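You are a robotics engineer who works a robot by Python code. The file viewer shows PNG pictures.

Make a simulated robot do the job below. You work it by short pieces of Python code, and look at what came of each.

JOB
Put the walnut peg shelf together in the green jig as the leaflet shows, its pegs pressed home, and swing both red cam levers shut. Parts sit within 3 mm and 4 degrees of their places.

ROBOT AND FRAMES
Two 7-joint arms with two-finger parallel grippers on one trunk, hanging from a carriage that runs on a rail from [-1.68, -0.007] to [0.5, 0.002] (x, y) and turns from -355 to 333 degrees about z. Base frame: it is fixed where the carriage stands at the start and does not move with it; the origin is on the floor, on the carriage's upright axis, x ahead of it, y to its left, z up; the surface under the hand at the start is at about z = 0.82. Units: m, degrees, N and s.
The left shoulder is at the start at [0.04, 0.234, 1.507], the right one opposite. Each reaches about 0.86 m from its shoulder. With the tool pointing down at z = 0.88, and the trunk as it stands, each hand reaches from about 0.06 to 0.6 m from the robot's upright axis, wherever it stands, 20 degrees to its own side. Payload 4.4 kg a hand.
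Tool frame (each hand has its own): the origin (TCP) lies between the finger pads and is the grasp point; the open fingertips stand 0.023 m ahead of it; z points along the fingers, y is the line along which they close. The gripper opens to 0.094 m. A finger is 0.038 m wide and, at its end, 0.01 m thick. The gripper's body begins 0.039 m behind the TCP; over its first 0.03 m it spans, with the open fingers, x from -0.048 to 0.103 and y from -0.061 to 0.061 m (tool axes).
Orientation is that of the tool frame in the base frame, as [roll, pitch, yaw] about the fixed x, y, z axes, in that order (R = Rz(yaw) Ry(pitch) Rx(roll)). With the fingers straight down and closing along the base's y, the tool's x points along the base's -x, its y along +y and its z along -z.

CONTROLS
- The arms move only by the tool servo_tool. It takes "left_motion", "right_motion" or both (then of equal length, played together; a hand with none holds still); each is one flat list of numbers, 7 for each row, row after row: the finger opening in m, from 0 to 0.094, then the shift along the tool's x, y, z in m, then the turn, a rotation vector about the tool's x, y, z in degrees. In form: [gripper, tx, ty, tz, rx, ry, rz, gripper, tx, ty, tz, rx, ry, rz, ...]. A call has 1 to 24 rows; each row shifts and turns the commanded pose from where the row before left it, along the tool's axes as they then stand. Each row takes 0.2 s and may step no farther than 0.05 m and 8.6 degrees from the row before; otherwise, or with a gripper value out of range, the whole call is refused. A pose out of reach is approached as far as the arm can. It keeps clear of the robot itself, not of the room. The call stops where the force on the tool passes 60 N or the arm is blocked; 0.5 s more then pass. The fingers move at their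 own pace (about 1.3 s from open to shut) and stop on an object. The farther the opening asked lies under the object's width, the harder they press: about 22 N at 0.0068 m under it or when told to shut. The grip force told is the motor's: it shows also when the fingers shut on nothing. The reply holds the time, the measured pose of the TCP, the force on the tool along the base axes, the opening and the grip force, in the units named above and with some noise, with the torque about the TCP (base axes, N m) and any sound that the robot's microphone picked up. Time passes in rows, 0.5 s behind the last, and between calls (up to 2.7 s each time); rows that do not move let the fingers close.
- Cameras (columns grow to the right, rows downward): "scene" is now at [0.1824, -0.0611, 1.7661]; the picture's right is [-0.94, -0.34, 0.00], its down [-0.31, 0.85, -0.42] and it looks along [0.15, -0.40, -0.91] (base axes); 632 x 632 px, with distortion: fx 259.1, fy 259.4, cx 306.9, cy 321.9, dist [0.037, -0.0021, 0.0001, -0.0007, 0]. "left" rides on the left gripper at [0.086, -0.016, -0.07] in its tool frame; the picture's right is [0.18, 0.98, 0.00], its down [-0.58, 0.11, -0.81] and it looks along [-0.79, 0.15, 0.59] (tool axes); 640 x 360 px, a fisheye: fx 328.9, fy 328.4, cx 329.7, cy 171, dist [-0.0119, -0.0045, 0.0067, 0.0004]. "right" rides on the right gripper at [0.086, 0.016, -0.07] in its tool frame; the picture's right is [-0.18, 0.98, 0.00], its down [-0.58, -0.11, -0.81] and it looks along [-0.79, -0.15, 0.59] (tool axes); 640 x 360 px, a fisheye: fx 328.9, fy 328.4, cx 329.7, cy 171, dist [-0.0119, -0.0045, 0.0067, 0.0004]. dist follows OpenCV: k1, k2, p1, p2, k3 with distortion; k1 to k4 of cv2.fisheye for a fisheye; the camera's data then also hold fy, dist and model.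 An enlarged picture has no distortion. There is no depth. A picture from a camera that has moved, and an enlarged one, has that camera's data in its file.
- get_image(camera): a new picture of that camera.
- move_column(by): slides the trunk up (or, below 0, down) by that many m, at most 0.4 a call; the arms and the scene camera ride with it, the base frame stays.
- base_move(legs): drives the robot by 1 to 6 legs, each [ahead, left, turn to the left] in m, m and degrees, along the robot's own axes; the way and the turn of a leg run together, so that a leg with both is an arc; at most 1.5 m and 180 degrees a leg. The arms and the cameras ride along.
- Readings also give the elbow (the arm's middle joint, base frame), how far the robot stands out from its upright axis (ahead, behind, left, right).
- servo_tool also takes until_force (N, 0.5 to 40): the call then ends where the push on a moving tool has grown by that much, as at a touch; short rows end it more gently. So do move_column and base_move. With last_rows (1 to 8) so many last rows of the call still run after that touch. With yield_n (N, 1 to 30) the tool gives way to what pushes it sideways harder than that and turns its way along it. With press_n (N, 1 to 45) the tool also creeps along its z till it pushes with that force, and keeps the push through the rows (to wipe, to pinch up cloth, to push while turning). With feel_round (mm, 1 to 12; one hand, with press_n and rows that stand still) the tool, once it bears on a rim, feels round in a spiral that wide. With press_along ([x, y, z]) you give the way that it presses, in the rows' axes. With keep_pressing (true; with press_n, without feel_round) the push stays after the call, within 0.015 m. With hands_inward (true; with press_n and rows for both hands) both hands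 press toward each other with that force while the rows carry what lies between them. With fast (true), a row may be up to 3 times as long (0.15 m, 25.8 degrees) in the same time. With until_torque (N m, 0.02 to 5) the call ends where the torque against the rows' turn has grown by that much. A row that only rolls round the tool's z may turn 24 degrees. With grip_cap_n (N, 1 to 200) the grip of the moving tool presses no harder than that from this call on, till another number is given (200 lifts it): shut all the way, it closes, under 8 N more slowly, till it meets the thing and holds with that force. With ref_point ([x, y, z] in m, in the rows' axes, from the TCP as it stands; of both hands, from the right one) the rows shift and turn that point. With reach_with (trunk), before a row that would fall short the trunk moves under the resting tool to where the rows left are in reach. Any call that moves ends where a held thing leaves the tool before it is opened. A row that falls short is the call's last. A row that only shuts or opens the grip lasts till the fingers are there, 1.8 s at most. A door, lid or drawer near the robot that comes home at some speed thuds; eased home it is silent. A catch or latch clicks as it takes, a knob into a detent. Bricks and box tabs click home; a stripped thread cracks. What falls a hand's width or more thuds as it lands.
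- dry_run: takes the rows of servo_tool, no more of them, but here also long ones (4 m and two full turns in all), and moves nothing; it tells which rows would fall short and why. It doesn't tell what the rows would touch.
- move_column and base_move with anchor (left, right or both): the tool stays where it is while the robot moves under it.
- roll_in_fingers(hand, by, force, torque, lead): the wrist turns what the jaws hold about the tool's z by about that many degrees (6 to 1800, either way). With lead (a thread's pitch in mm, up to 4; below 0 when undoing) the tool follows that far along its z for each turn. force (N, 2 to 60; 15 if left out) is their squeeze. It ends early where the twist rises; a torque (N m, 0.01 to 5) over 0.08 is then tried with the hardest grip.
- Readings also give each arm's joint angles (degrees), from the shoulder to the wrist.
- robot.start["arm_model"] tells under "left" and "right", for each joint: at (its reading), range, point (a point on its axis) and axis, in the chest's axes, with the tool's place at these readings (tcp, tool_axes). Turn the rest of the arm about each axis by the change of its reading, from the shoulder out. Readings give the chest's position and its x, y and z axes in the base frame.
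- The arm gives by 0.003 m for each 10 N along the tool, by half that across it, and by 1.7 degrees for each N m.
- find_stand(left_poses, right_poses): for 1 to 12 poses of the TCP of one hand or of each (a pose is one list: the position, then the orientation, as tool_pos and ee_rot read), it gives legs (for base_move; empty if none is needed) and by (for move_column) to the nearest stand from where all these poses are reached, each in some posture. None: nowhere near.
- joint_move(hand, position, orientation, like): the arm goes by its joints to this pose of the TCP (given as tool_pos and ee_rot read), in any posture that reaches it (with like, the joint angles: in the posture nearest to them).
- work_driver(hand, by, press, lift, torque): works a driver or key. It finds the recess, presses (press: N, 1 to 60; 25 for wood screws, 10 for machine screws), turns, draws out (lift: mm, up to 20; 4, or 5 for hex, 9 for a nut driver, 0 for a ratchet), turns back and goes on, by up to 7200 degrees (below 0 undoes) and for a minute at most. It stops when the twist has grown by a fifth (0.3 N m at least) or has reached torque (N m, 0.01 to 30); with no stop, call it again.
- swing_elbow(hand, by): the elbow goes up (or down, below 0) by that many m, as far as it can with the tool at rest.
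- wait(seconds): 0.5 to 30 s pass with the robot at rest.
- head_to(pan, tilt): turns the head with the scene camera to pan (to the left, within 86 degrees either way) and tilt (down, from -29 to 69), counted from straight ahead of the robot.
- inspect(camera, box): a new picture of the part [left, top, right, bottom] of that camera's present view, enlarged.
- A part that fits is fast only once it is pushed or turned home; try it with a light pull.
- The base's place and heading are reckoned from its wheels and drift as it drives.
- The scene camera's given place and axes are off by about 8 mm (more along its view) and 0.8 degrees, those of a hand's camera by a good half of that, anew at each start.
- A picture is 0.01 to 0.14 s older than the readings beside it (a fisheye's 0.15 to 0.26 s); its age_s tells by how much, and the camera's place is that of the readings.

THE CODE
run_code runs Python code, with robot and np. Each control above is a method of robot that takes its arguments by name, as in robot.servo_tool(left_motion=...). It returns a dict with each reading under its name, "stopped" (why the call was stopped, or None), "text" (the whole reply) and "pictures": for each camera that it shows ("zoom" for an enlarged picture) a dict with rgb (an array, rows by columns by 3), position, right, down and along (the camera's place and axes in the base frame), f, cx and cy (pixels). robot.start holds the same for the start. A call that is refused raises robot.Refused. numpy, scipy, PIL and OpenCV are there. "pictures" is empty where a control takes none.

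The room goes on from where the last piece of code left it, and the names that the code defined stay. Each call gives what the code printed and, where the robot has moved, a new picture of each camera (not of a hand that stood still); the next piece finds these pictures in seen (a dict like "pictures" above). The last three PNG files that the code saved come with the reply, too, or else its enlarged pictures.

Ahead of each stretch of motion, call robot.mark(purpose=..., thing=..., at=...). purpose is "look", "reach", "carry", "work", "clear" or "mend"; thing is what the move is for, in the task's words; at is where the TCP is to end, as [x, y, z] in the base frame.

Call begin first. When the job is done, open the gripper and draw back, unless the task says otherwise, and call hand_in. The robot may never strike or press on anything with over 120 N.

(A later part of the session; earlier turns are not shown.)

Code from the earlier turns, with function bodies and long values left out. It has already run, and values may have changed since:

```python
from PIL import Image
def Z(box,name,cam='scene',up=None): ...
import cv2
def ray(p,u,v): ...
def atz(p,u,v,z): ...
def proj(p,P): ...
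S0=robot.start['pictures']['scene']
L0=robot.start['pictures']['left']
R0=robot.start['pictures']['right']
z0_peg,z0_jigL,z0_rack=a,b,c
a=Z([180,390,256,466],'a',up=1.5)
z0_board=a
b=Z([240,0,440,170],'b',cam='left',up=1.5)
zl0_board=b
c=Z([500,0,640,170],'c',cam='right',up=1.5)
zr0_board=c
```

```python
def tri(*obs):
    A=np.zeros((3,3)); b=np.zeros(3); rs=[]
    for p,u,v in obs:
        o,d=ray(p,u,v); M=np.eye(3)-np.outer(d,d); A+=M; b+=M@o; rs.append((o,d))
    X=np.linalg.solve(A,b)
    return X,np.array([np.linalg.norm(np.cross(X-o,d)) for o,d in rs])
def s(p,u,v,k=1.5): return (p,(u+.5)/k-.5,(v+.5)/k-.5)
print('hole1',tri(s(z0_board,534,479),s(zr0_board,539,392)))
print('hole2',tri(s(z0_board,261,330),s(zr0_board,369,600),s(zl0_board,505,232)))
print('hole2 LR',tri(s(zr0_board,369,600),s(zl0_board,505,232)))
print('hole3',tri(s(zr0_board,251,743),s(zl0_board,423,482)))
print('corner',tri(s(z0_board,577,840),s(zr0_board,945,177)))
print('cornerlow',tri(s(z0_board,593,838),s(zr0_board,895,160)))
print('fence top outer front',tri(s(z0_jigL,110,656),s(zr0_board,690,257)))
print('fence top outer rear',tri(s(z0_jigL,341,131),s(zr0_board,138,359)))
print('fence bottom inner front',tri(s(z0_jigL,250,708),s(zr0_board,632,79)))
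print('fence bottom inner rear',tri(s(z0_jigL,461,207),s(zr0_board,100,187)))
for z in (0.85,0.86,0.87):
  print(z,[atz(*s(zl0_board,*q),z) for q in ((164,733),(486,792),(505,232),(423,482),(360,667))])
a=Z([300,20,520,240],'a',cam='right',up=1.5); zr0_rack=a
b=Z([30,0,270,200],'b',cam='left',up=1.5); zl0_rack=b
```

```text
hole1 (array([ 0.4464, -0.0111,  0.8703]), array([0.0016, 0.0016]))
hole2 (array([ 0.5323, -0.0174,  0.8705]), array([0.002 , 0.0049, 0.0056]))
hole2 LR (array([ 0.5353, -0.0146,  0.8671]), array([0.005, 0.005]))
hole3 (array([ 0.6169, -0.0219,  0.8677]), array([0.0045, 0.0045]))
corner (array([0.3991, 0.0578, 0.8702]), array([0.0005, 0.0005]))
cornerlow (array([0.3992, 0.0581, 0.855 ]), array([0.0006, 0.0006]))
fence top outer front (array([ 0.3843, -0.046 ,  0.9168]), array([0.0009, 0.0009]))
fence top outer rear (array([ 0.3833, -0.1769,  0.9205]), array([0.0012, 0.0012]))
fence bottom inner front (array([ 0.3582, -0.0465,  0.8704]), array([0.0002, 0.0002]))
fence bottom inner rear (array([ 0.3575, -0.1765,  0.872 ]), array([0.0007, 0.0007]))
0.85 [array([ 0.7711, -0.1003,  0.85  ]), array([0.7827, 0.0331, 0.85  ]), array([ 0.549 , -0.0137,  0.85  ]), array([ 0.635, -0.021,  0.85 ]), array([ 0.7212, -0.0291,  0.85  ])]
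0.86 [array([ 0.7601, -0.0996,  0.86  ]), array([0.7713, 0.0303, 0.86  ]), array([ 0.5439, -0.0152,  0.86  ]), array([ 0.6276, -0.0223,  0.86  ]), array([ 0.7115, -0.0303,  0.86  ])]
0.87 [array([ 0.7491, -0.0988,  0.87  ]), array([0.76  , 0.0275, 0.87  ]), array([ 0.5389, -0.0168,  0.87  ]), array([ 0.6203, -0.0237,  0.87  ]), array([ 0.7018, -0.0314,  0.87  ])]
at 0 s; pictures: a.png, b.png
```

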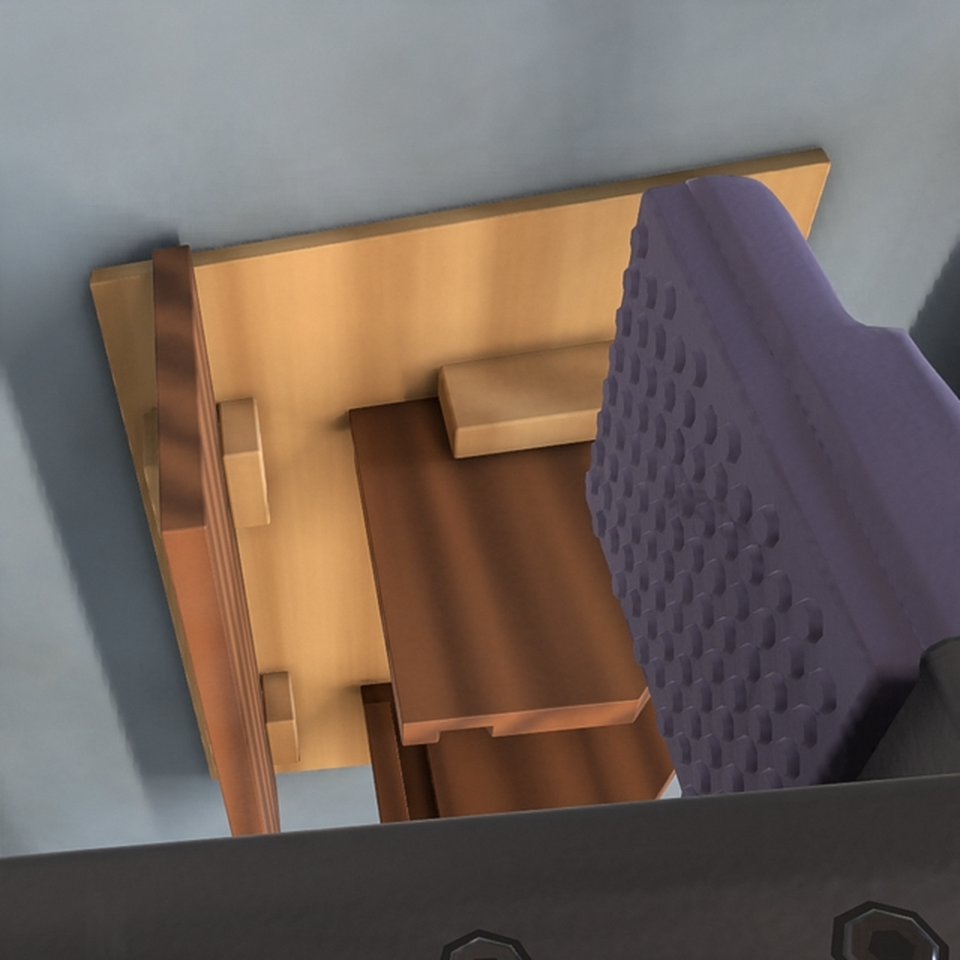

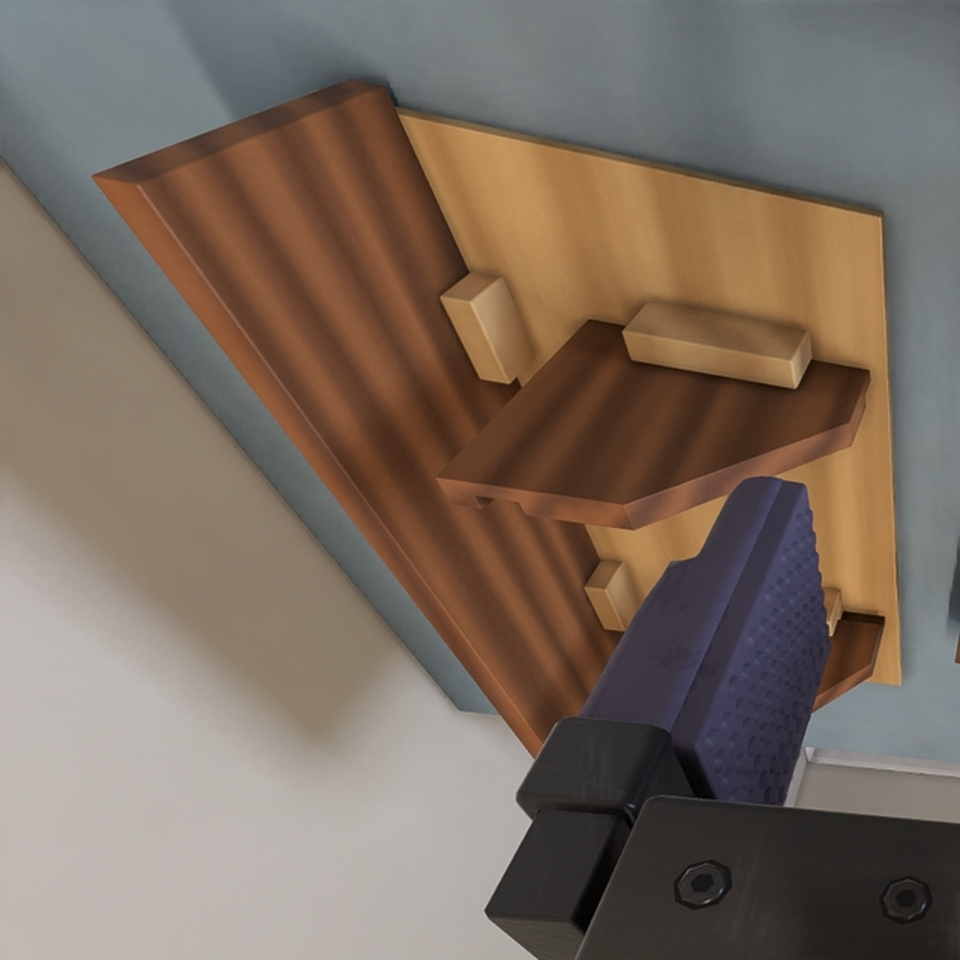

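```python
import pickle
SHOTS={}
def tiles(cam,x0,y0,x1,y1,size,ov=12):
    out=[]
    nx=max(1,int(np.ceil((x1-x0-ov)/(size-ov)))); ny=max(1,int(np.ceil((y1-y0-ov)/(size-ov))))
    for ax in np.linspace(x0,max(x0,x1-size),nx):
        for ay in np.linspace(y0,max(y0,y1-size),ny):
            out.append(robot.inspect(camera=cam,box=[int(ax),int(ay),int(ax)+size,int(ay)+size])['pictures']['zoom'])
    return out
import time
t=time.time()
SHOTS['S0']=dict(cam='scene',full=S0,tiles=tiles('scene',80,255,430,525,105),stand=0)
SHOTS['L0']=dict(cam='left',full=L0,tiles=tiles('left',30,0,440,200,140),stand=0)
SHOTS['R0']=dict(cam='right',full=R0,tiles=tiles('right',300,0,640,230,140),stand=0)
print(time.time()-t)
print('rack corner near-front top',tri(s(z0_rack,698,871),s(zr0_rack,830,162),s(zl0_rack,880,217)))
print('rack corner near-front bot',tri(s(z0_rack,703,874),s(zr0_rack,822,147),s(zl0_rack,884,213)))
print('shelf top near',tri(s(z0_rack,867,339),s(zr0_rack,162,530),s(zl0_rack,92,176)),tri(s(z0_rack,856,364),s(zr0_rack,205,526),s(zl0_rack,139,184)))
print('shelf bot near',tri(s(z0_rack,905,476),s(zr0_rack,190,245),s(zl0_rack,386,87)))
print('side top rear',tri(s(z0_rack,612,387),s(zr0_rack,401,724),s(zl0_rack,437,478)))
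print('side top front',tri(s(z0_rack,532,537),s(zr0_rack,643,699),s(zl0_rack,624,504)))
print('side bot rear',tri(s(z0_rack,702,516),s(zr0_rack,349,409),s(zl0_rack,589,320)))
print('side bot front',tri(s(z0_rack,559,793),s(zl0_rack,869,369)))
# gripper body
def toolcam(p,hand):
    q=dict(p); sg=1 if hand=='left' else -1
    q['position']=np.array([0.086,-0.016*sg,-0.07]); q['right']=np.array([0.183*sg,0.983,0]); q['down']=np.array([-0.5825,0.1084*sg,-0.8056]); q['along']=np.array([-0.792,0.148*sg,0.5924]); return q
q=toolcam(R0,'right')
print([atz(q,u,v,-0.039) for u,v in ((132,231),(541,196))])
q=toolcam(L0,'left')
print([atz(q,u,v,-0.039) for u,v in ((147,191),(511,225))])
a=Z([110,340,260,490],'a',up=1.5)
b=Z([255,250,355,350],'b',up=1.5)
```

```text
22.987525463104248
rack corner near-front top (array([ 0.4852, -0.1476,  0.8333]), array([0.0056, 0.0039, 0.0072]))
rack corner near-front bot (array([ 0.4853, -0.1474,  0.8252]), array([0.0062, 0.0044, 0.0079]))
shelf top near (array([ 0.481 , -0.3637,  0.9539]), array([0.0079, 0.0047, 0.0046])) (array([ 0.4805, -0.3512,  0.9543]), array([0.0079, 0.0042, 0.0049]))
shelf bot near (array([ 0.4802, -0.351 ,  0.8259]), array([0.0089, 0.005 , 0.0064]))
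side top rear (array([ 0.5628, -0.2996,  0.9729]), array([0.0071, 0.0039, 0.0043]))
side top front (array([ 0.5591, -0.2283,  0.9763]), array([0.0066, 0.0042, 0.0042]))
side bot rear (array([ 0.5605, -0.2986,  0.8302]), array([0.0072, 0.0042, 0.0064]))
side bot front (array([ 0.558 , -0.1576,  0.8377]), array([0.0051, 0.0051]))
[array([ 0.028 , -0.0472, -0.039 ]), array([ 0.0275,  0.0509, -0.039 ])]
[array([ 0.0314, -0.0425, -0.039 ]), array([ 0.0309,  0.0388, -0.039 ])]
at 0 s; pictures: a.png, b.png
```

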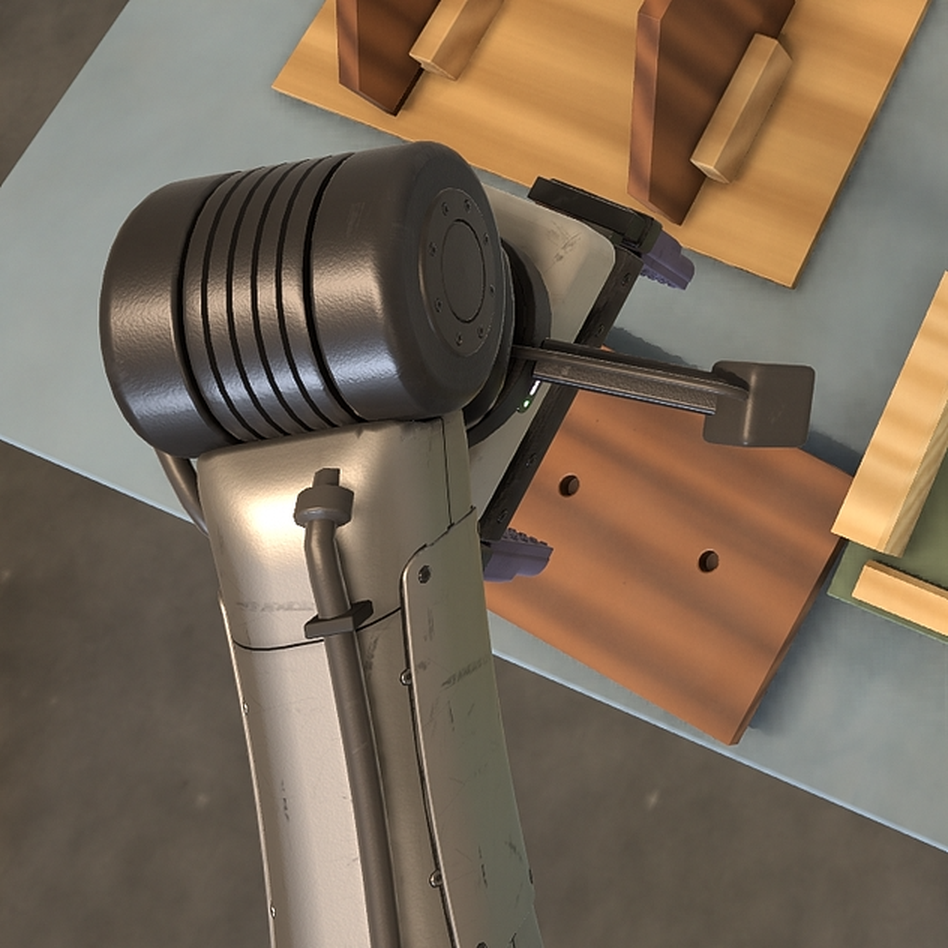

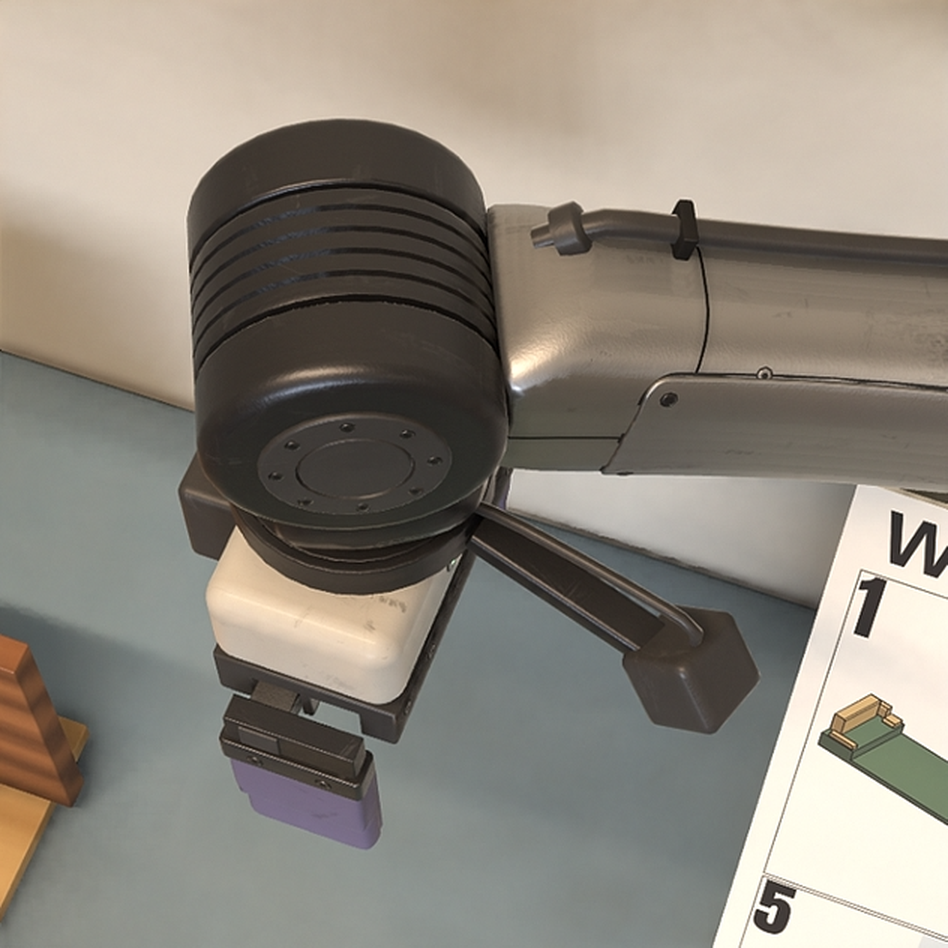

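```python
robot.mark(purpose='reach',thing='peg standing in the green jig',at=[-0.03,-0.343,1.108])
r=robot.base_move(legs=[[-0.36,0,0]])
print(r['text'])
```

```text
time: 2.5
left_tool_pos: [0.0892, -0.0569, 1.1553]
left_ee_rot: [180.0, 0.0, 179.9]
left_force: [0.5, 0.7, 0.4]
left_ft_torque: [-0.01, 0.02, 0.03]
left_width: 0.0939
left_finger_force: 0.0
left_joint angles: [36.1, -0.6, -52.8, 91.9, 30.3, -112.9, 59.8]
left_elbow: [-0.0807, 0.2067, 1.2165]
right_tool_pos: [-0.0261, -0.3462, 1.1079]
right_ee_rot: [-180.0, -0.1, 180.0]
right_force: [-0.5, 0.0, 0.2]
right_ft_torque: [-0.04, -0.02, -0.03]
right_width: 0.0943
right_finger_force: 0.0
right_joint angles: [-7.5, 38.5, -6.5, 123.2, 38.3, -105.1, 25.5]
right_elbow: [-0.3242, -0.4666, 1.2104]
trunk travel left (down, up): [-0.644, 0.126]
robot x, y, heading: [-0.3564, -0.0017, 0.1]
stands out: [0.498, 0.094, 0.303, 0.545]
chest position: [-0.3559, -0.0016, 1.5072]
chest axes: [[1.0, -0.0015, -0.0001], [0.0015, 1.0, 0.0], [0.0001, 0.0, 1.0]]
head pan, tilt: [-69.8, 65.1]
at 3 s; pictures: scene, right, left
```

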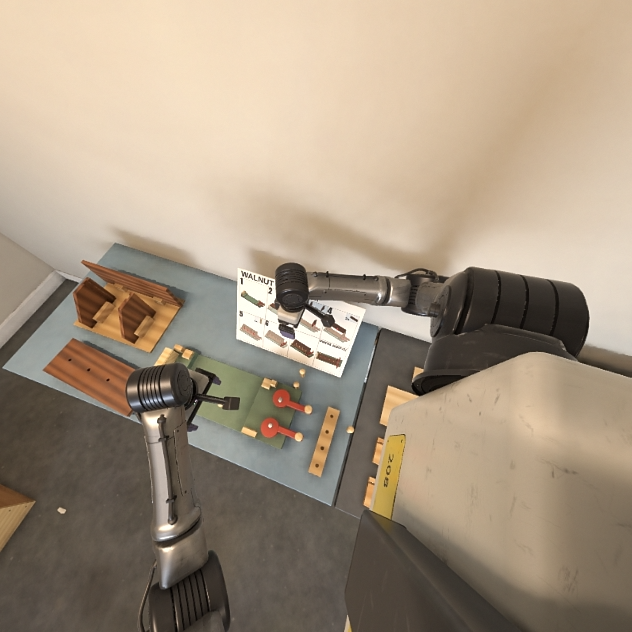

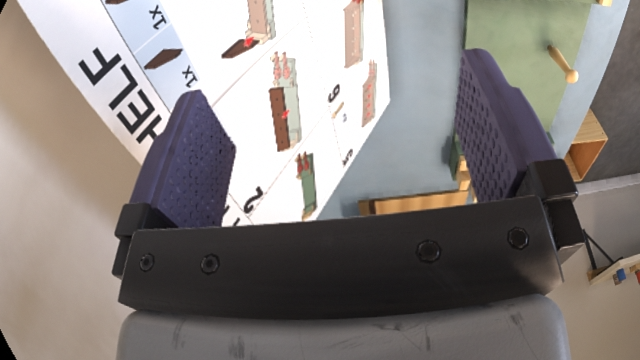

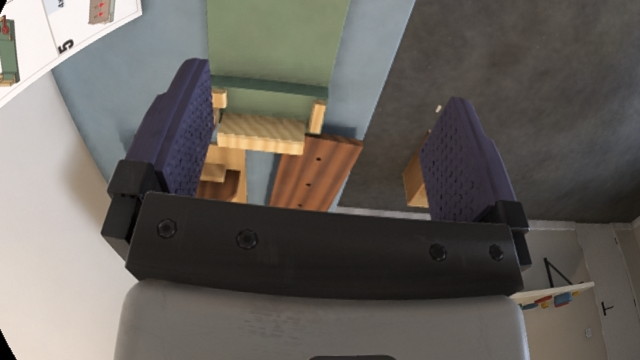

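```python
S1,L1,R1=seen['scene'],seen['left'],seen['right']
print(S1['position'],S1['right'],L1['position'],R1['position'])
a=Z([305,310,375,380],'a',up=1.5)
b=Z([235,355,365,485],'b',up=1.5); z1_lev=b
c=Z([520,20,610,110],'c',cam='right',up=1.5); zr1_peg=c
```

```text
[-0.1738 -0.0628  1.7661] [-0.9392 -0.3433  0.0001] [ 0.0037 -0.0732  1.2244] [-0.1125 -0.3304  1.1788]
at 3 s; pictures: a.png, b.png, c.png
```

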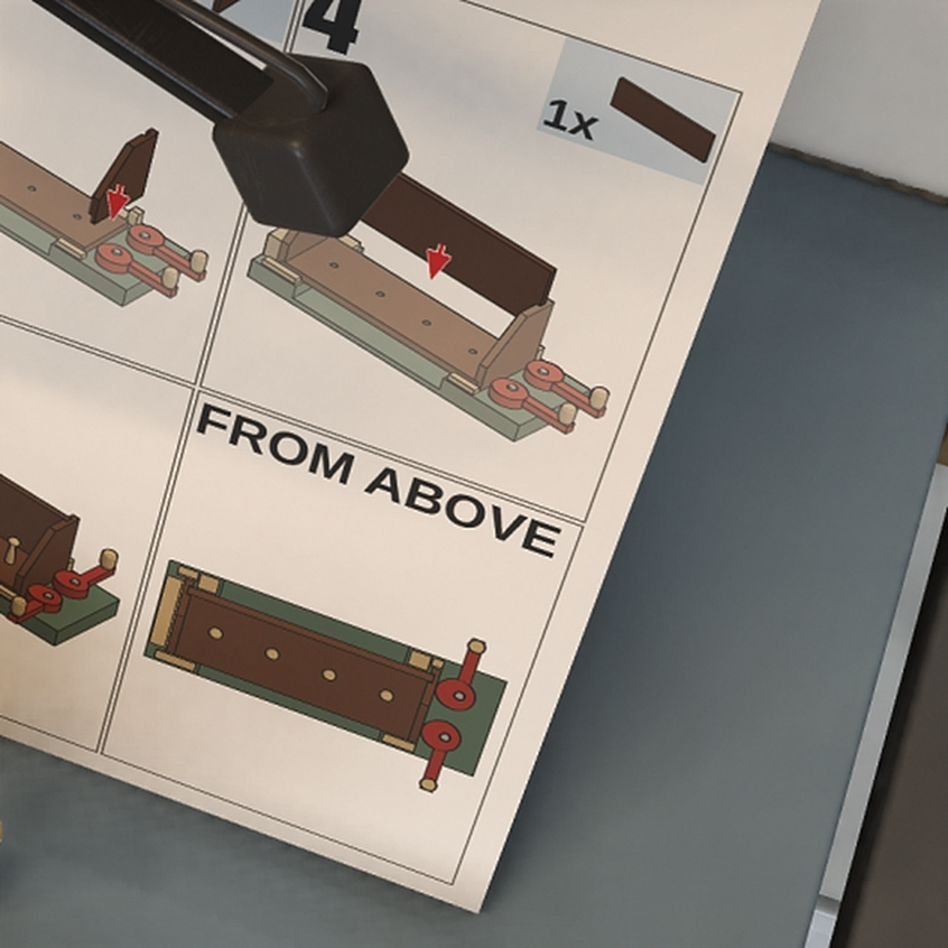

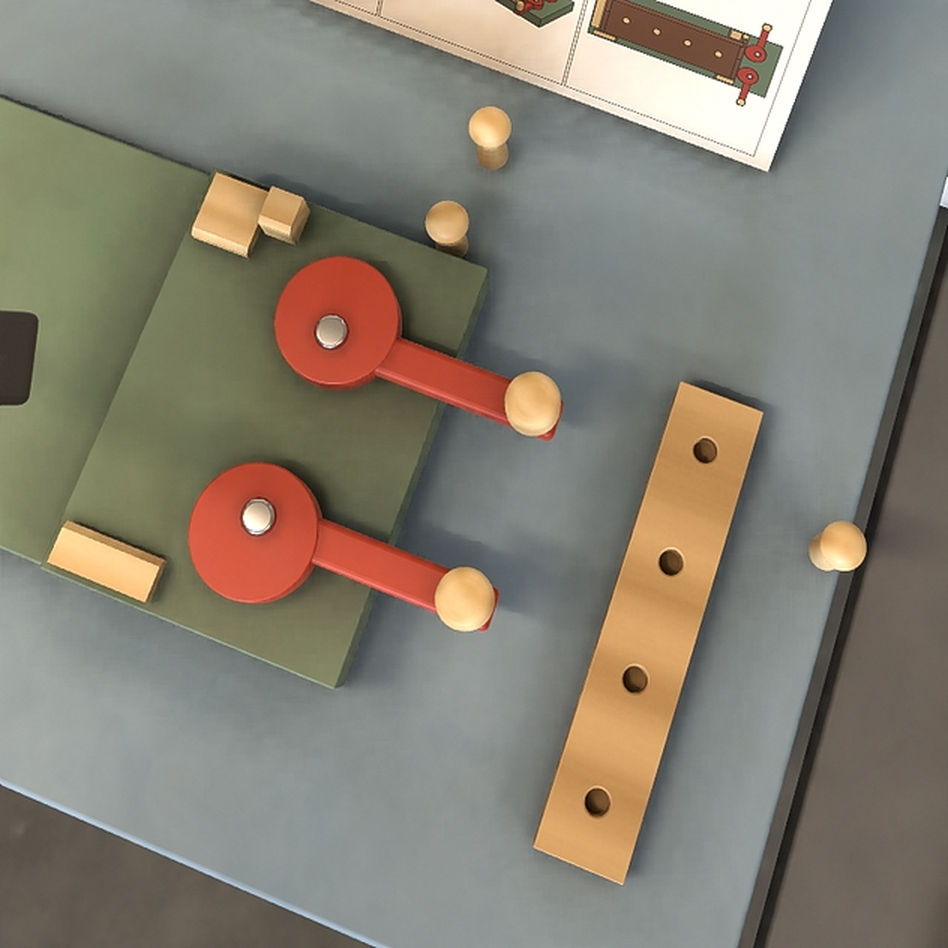

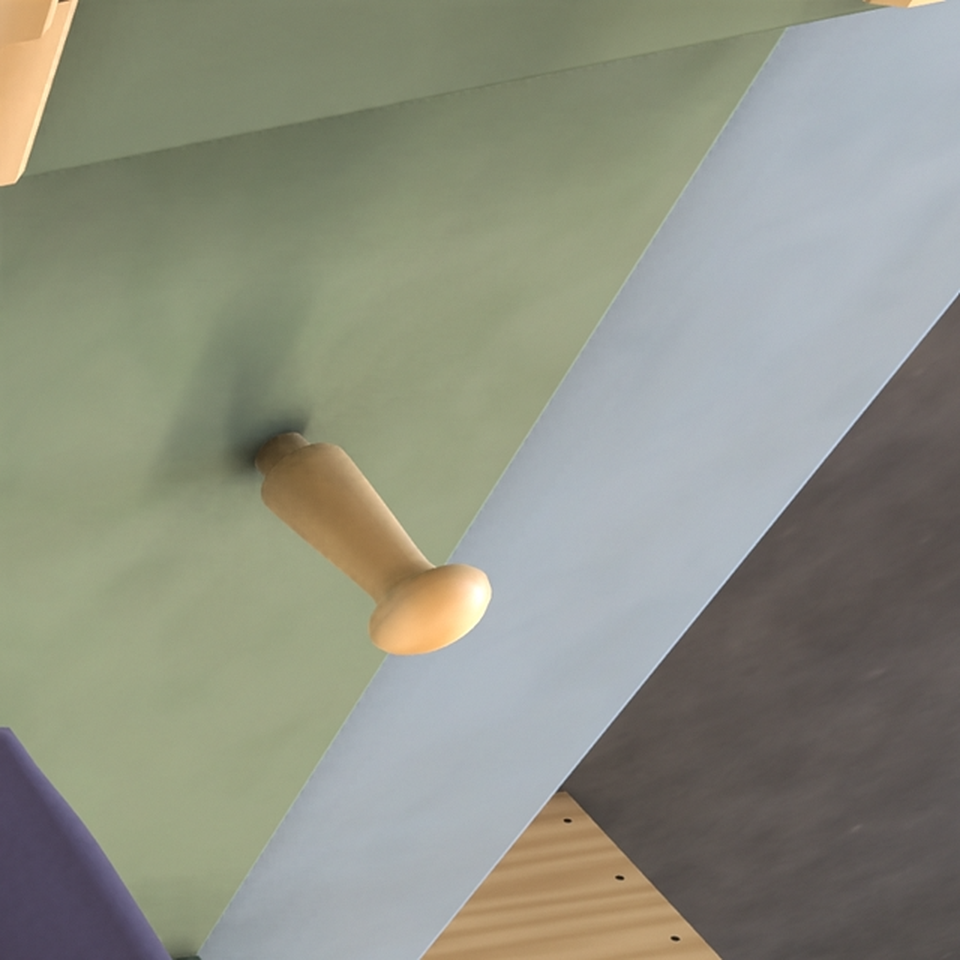

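```python
SHOTS['S1']=dict(cam='scene',full=S1,tiles=tiles('scene',0,240,380,510,105),stand=1)
SHOTS['L1']=dict(cam='left',full=L1,tiles=tiles('left',0,0,420,220,140),stand=1)
SHOTS['R1']=dict(cam='right',full=R1,tiles=tiles('right',100,0,640,230,140),stand=1)
a=Z([312,342,348,378],'a',up=1.5); z1_above=a
b=Z([316,314,354,352],'b',up=1.5)
c=Z([110,0,290,120],'c',cam='right',up=1.5)
```

```text
at 3 s; pictures: a.png, b.png, c.png
```

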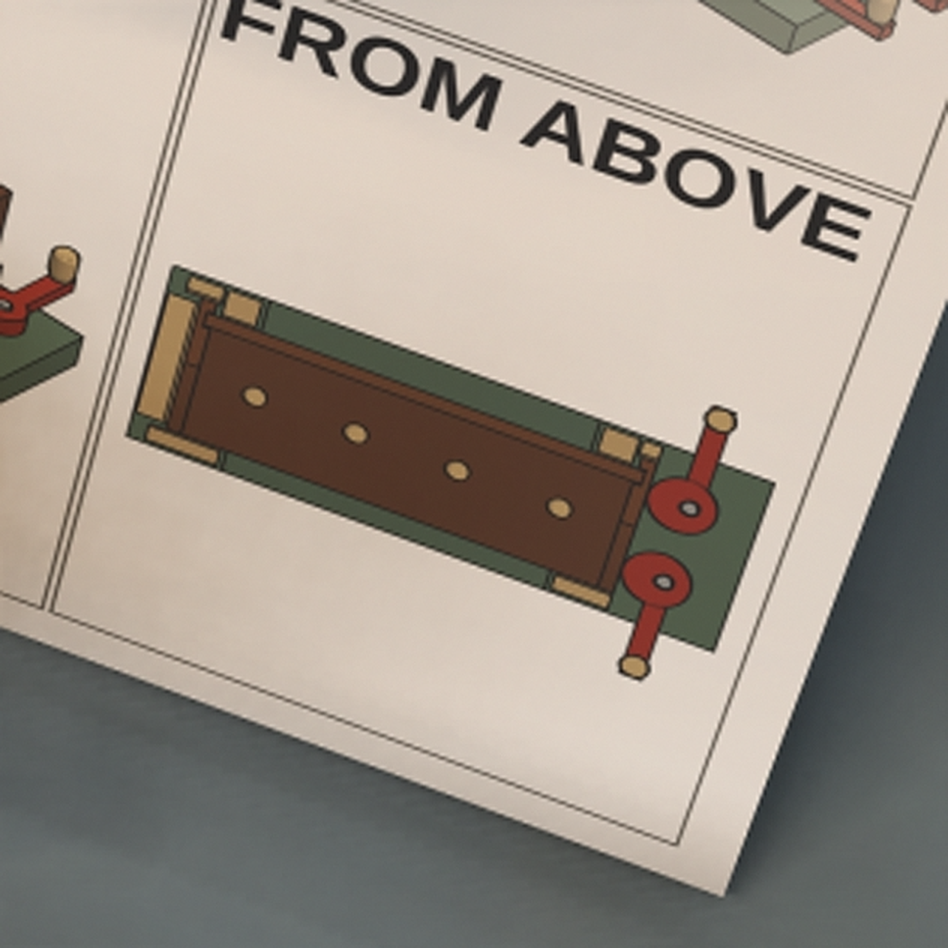

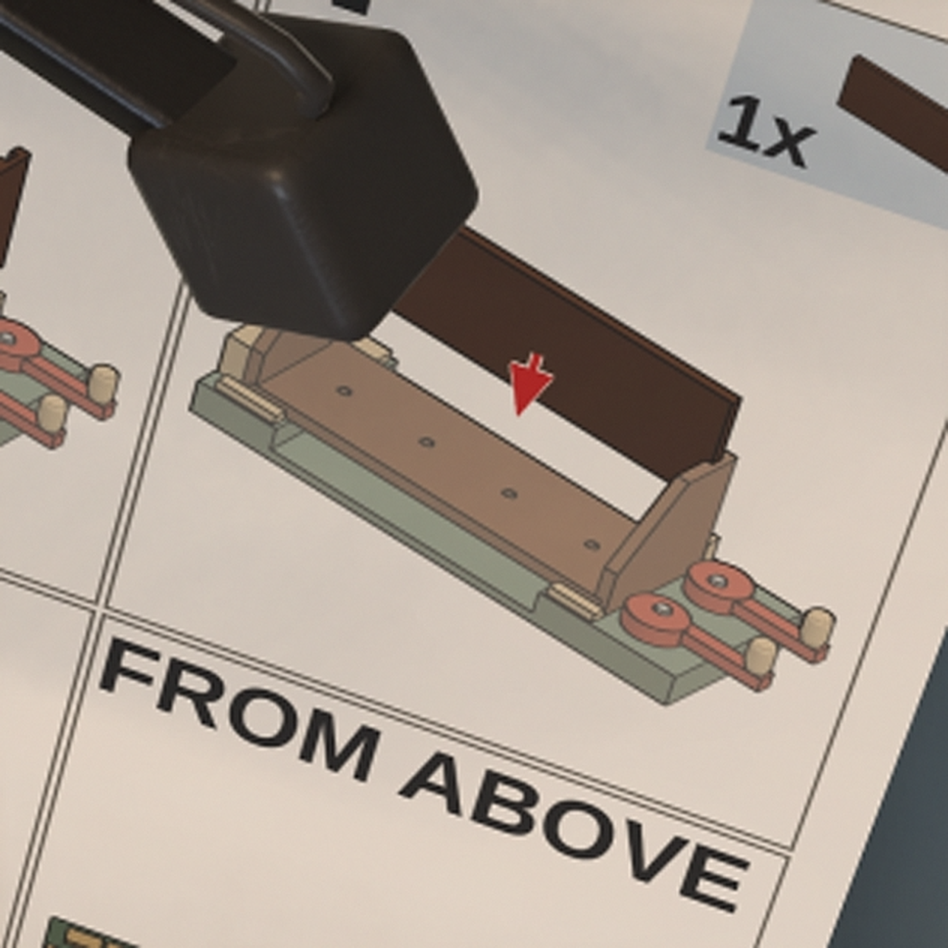

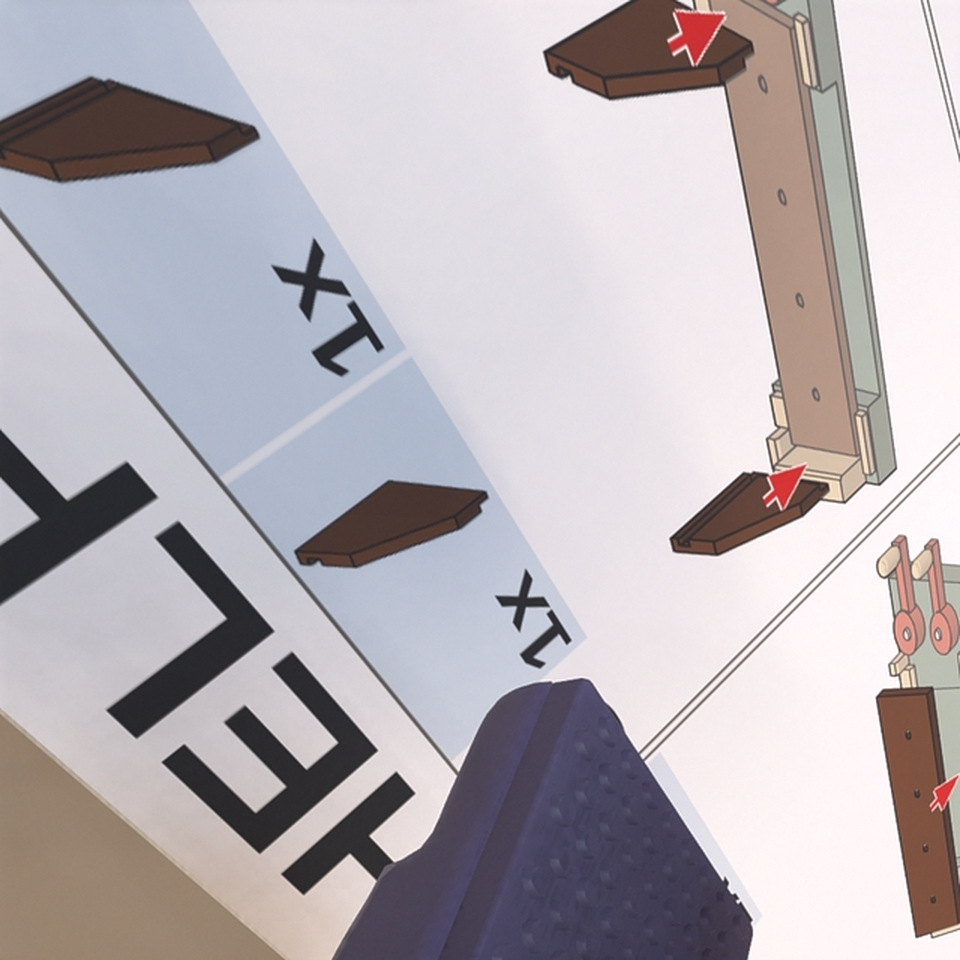

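```python
print(r['left_joint angles'],r['left_tool_pos'],r['left_ee_rot'],r['left_width'])
def vview(shot,P=None,span=None,N=900,up=None,dirv=None,fov=None,pose=None):
    """virtual pinhole picture from a stored shot, looking at P (nominal pose)"""
    sh=SHOTS[shot] if isinstance(shot,str) else shot
    p=sh['full']; o=np.array(p['position'])
    if dirv is None:
        dirv=np.array(P)-o; dist=np.linalg.norm(dirv); f=N*dist/span
    else: f=N/2/np.tan(np.radians(fov/2))
    al=dirv/np.linalg.norm(dirv)
    dn=np.array(p['down']) if up is None else -np.array(up,float)
    rt=np.cross(dn,al); rt/=np.linalg.norm(rt); dn=np.cross(al,rt)
    uu,vv=np.meshgrid(np.arange(N),np.arange(N)); c=(N-1)/2
    D=((uu-c)/f)[...,None]*rt+((vv-c)/f)[...,None]*dn+al
    out=np.zeros((N,N,3),np.uint8); best=np.full((N,N),-1.)
    uv=proj(p,(D[::6,::6].reshape(-1,3)+o)).reshape(D[::6,::6].shape[0],-1,2).astype(np.float32)
    mx=cv2.remap(uv,(uu/6).astype(np.float32),(vv/6).astype(np.float32),cv2.INTER_LINEAR,borderMode=cv2.BORDER_REPLICATE)
    out=cv2.remap(p['rgb'],mx[...,0],mx[...,1],cv2.INTER_CUBIC)
    for t in sh['tiles']:
        z=D@np.array(p['along']); x=(D@np.array(p['right']))/z*t['f']+t['cx']; y=(D@np.array(p['down']))/z*t['f']+t['cy']
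        H,W=t['rgb'].shape[:2]
        m=np.minimum(np.minimum(x,W-1-x),np.minimum(y,H-1-y)); ok=(m>1)&(z>0)
        if not ok.any(): continue
        sc=np.where(ok,m+1000*t.get('prio',0),-1)
        sel=sc>best
        if sel.any():
            im=cv2.remap(t['rgb'],x.astype(np.float32),y.astype(np.float32),cv2.INTER_CUBIC)
            out[sel]=im[sel]; best[sel]=sc[sel]
    return dict(rgb=out,position=o,right=rt,down=dn,along=al,f=f,cx=c,cy=c,shot=shot)
zl_f1=Z([90,45,290,285],'a',cam='left',up=1.5)
zl_f2=Z([370,85,570,305],'b',cam='left',up=1.5)
```

```text
[36.1, -0.6, -52.8, 91.9, 30.3, -112.9, 59.8] [0.0892, -0.0569, 1.1553] [180.0, 0.0, 179.9] 0.0939
at 3 s; pictures: a.png, b.png
```

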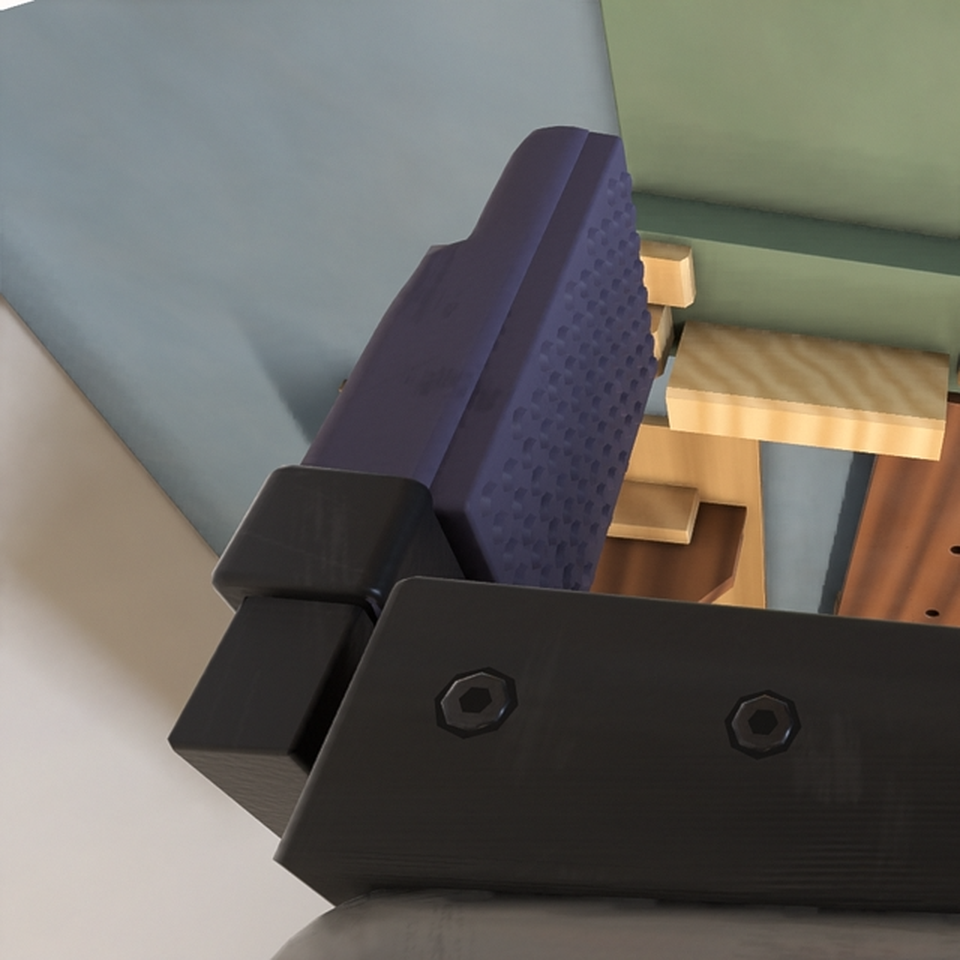

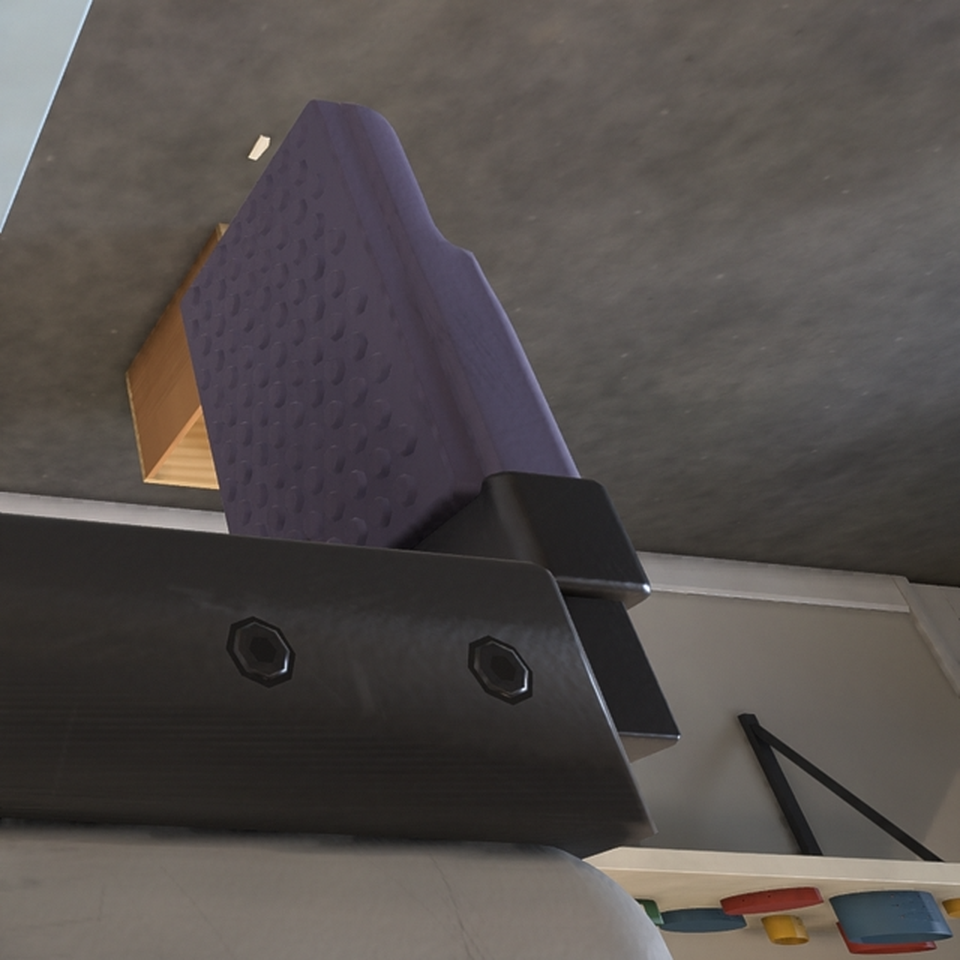

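```python
zr_f1=Z([90,80,290,310],'a',cam='right',up=1.5)
zr_f2=Z([390,40,600,295],'b',cam='right',up=1.5)
```

```text
at 3 s; pictures: a.png, b.png
```

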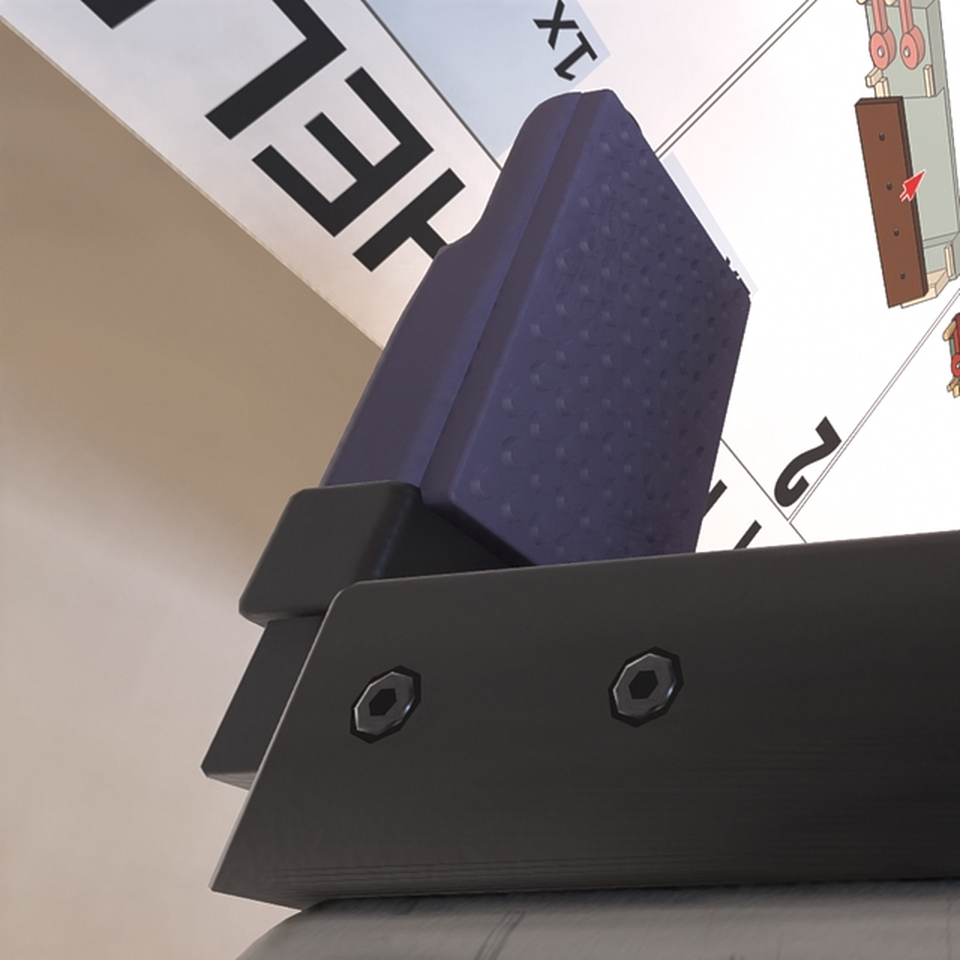

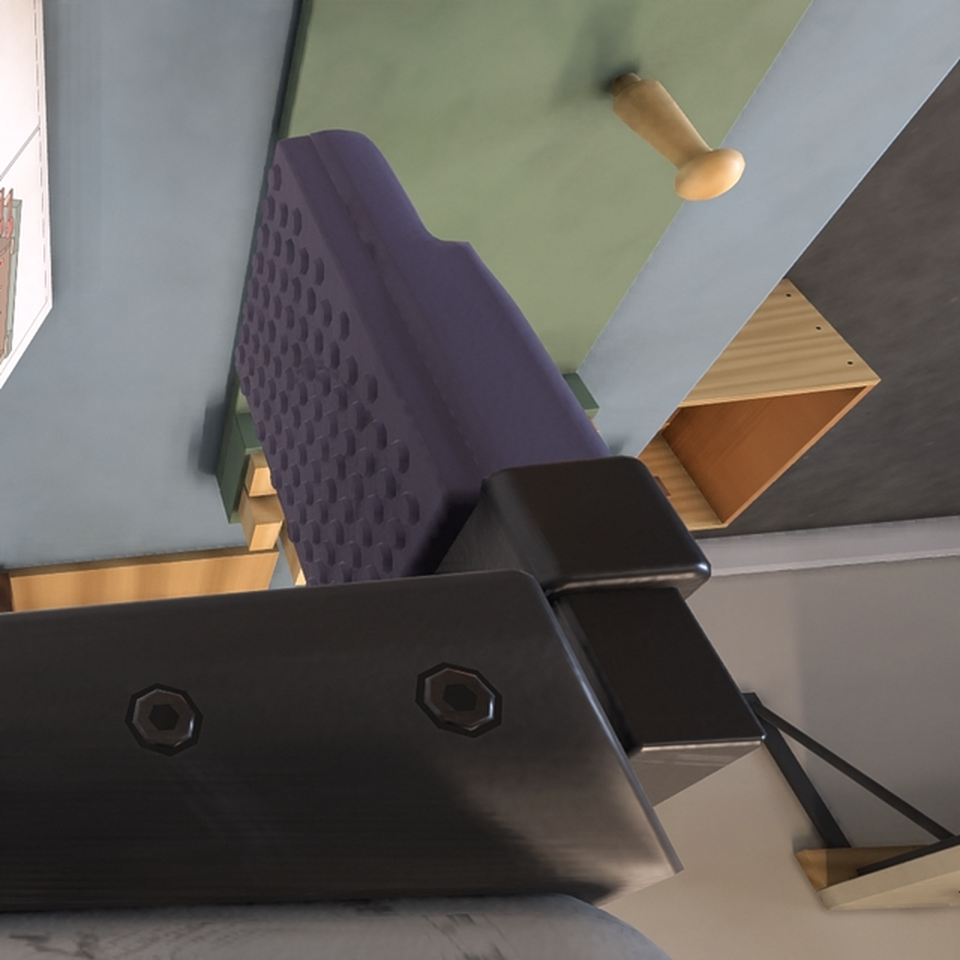

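```python
for i in range(3):
    g=robot.get_image(camera='left'); p=g['pictures']['left']; print(p['position'],p['along'],p['right'],g.keys() if i==0 else '', g['text'][:200])
g=robot.get_image(camera='scene'); p=g['pictures']['scene']; print(p['position'],p['along'],p['right'])
def save(v,name): Image.fromarray(v['rgb']).save(name+'.png')
vL1=vview('L1',[0.40,-0.08,0.87],0.30,N=1000); save(vL1,'a')
vS1a=vview('S1',[0.62,-0.15,0.87],0.52,N=1100); save(vS1a,'b')
vS1b=vview('S1',[-0.0,-0.38,0.9],0.56,N=1100); save(vS1b,'c')
```

```text
[ 0.0037 -0.0732  1.2244] [ 0.7921  0.1478 -0.5922] [-0.183   0.9831  0.0006] dict_keys(['stopped', 'text', 'taken', 'pictures']) taken
[ 0.0037 -0.0732  1.2244] [ 0.7921  0.1478 -0.5922] [-0.183   0.9831  0.0006]  taken
[ 0.0037 -0.0732  1.2244] [ 0.7921  0.1478 -0.5922] [-0.183   0.9831  0.0006]  taken
[-0.1738 -0.0628  1.7661] [ 0.1447 -0.3961 -0.9067] [-0.9392 -0.3433  0.0001]
at 3 s; pictures: a.png, b.png, c.png
```

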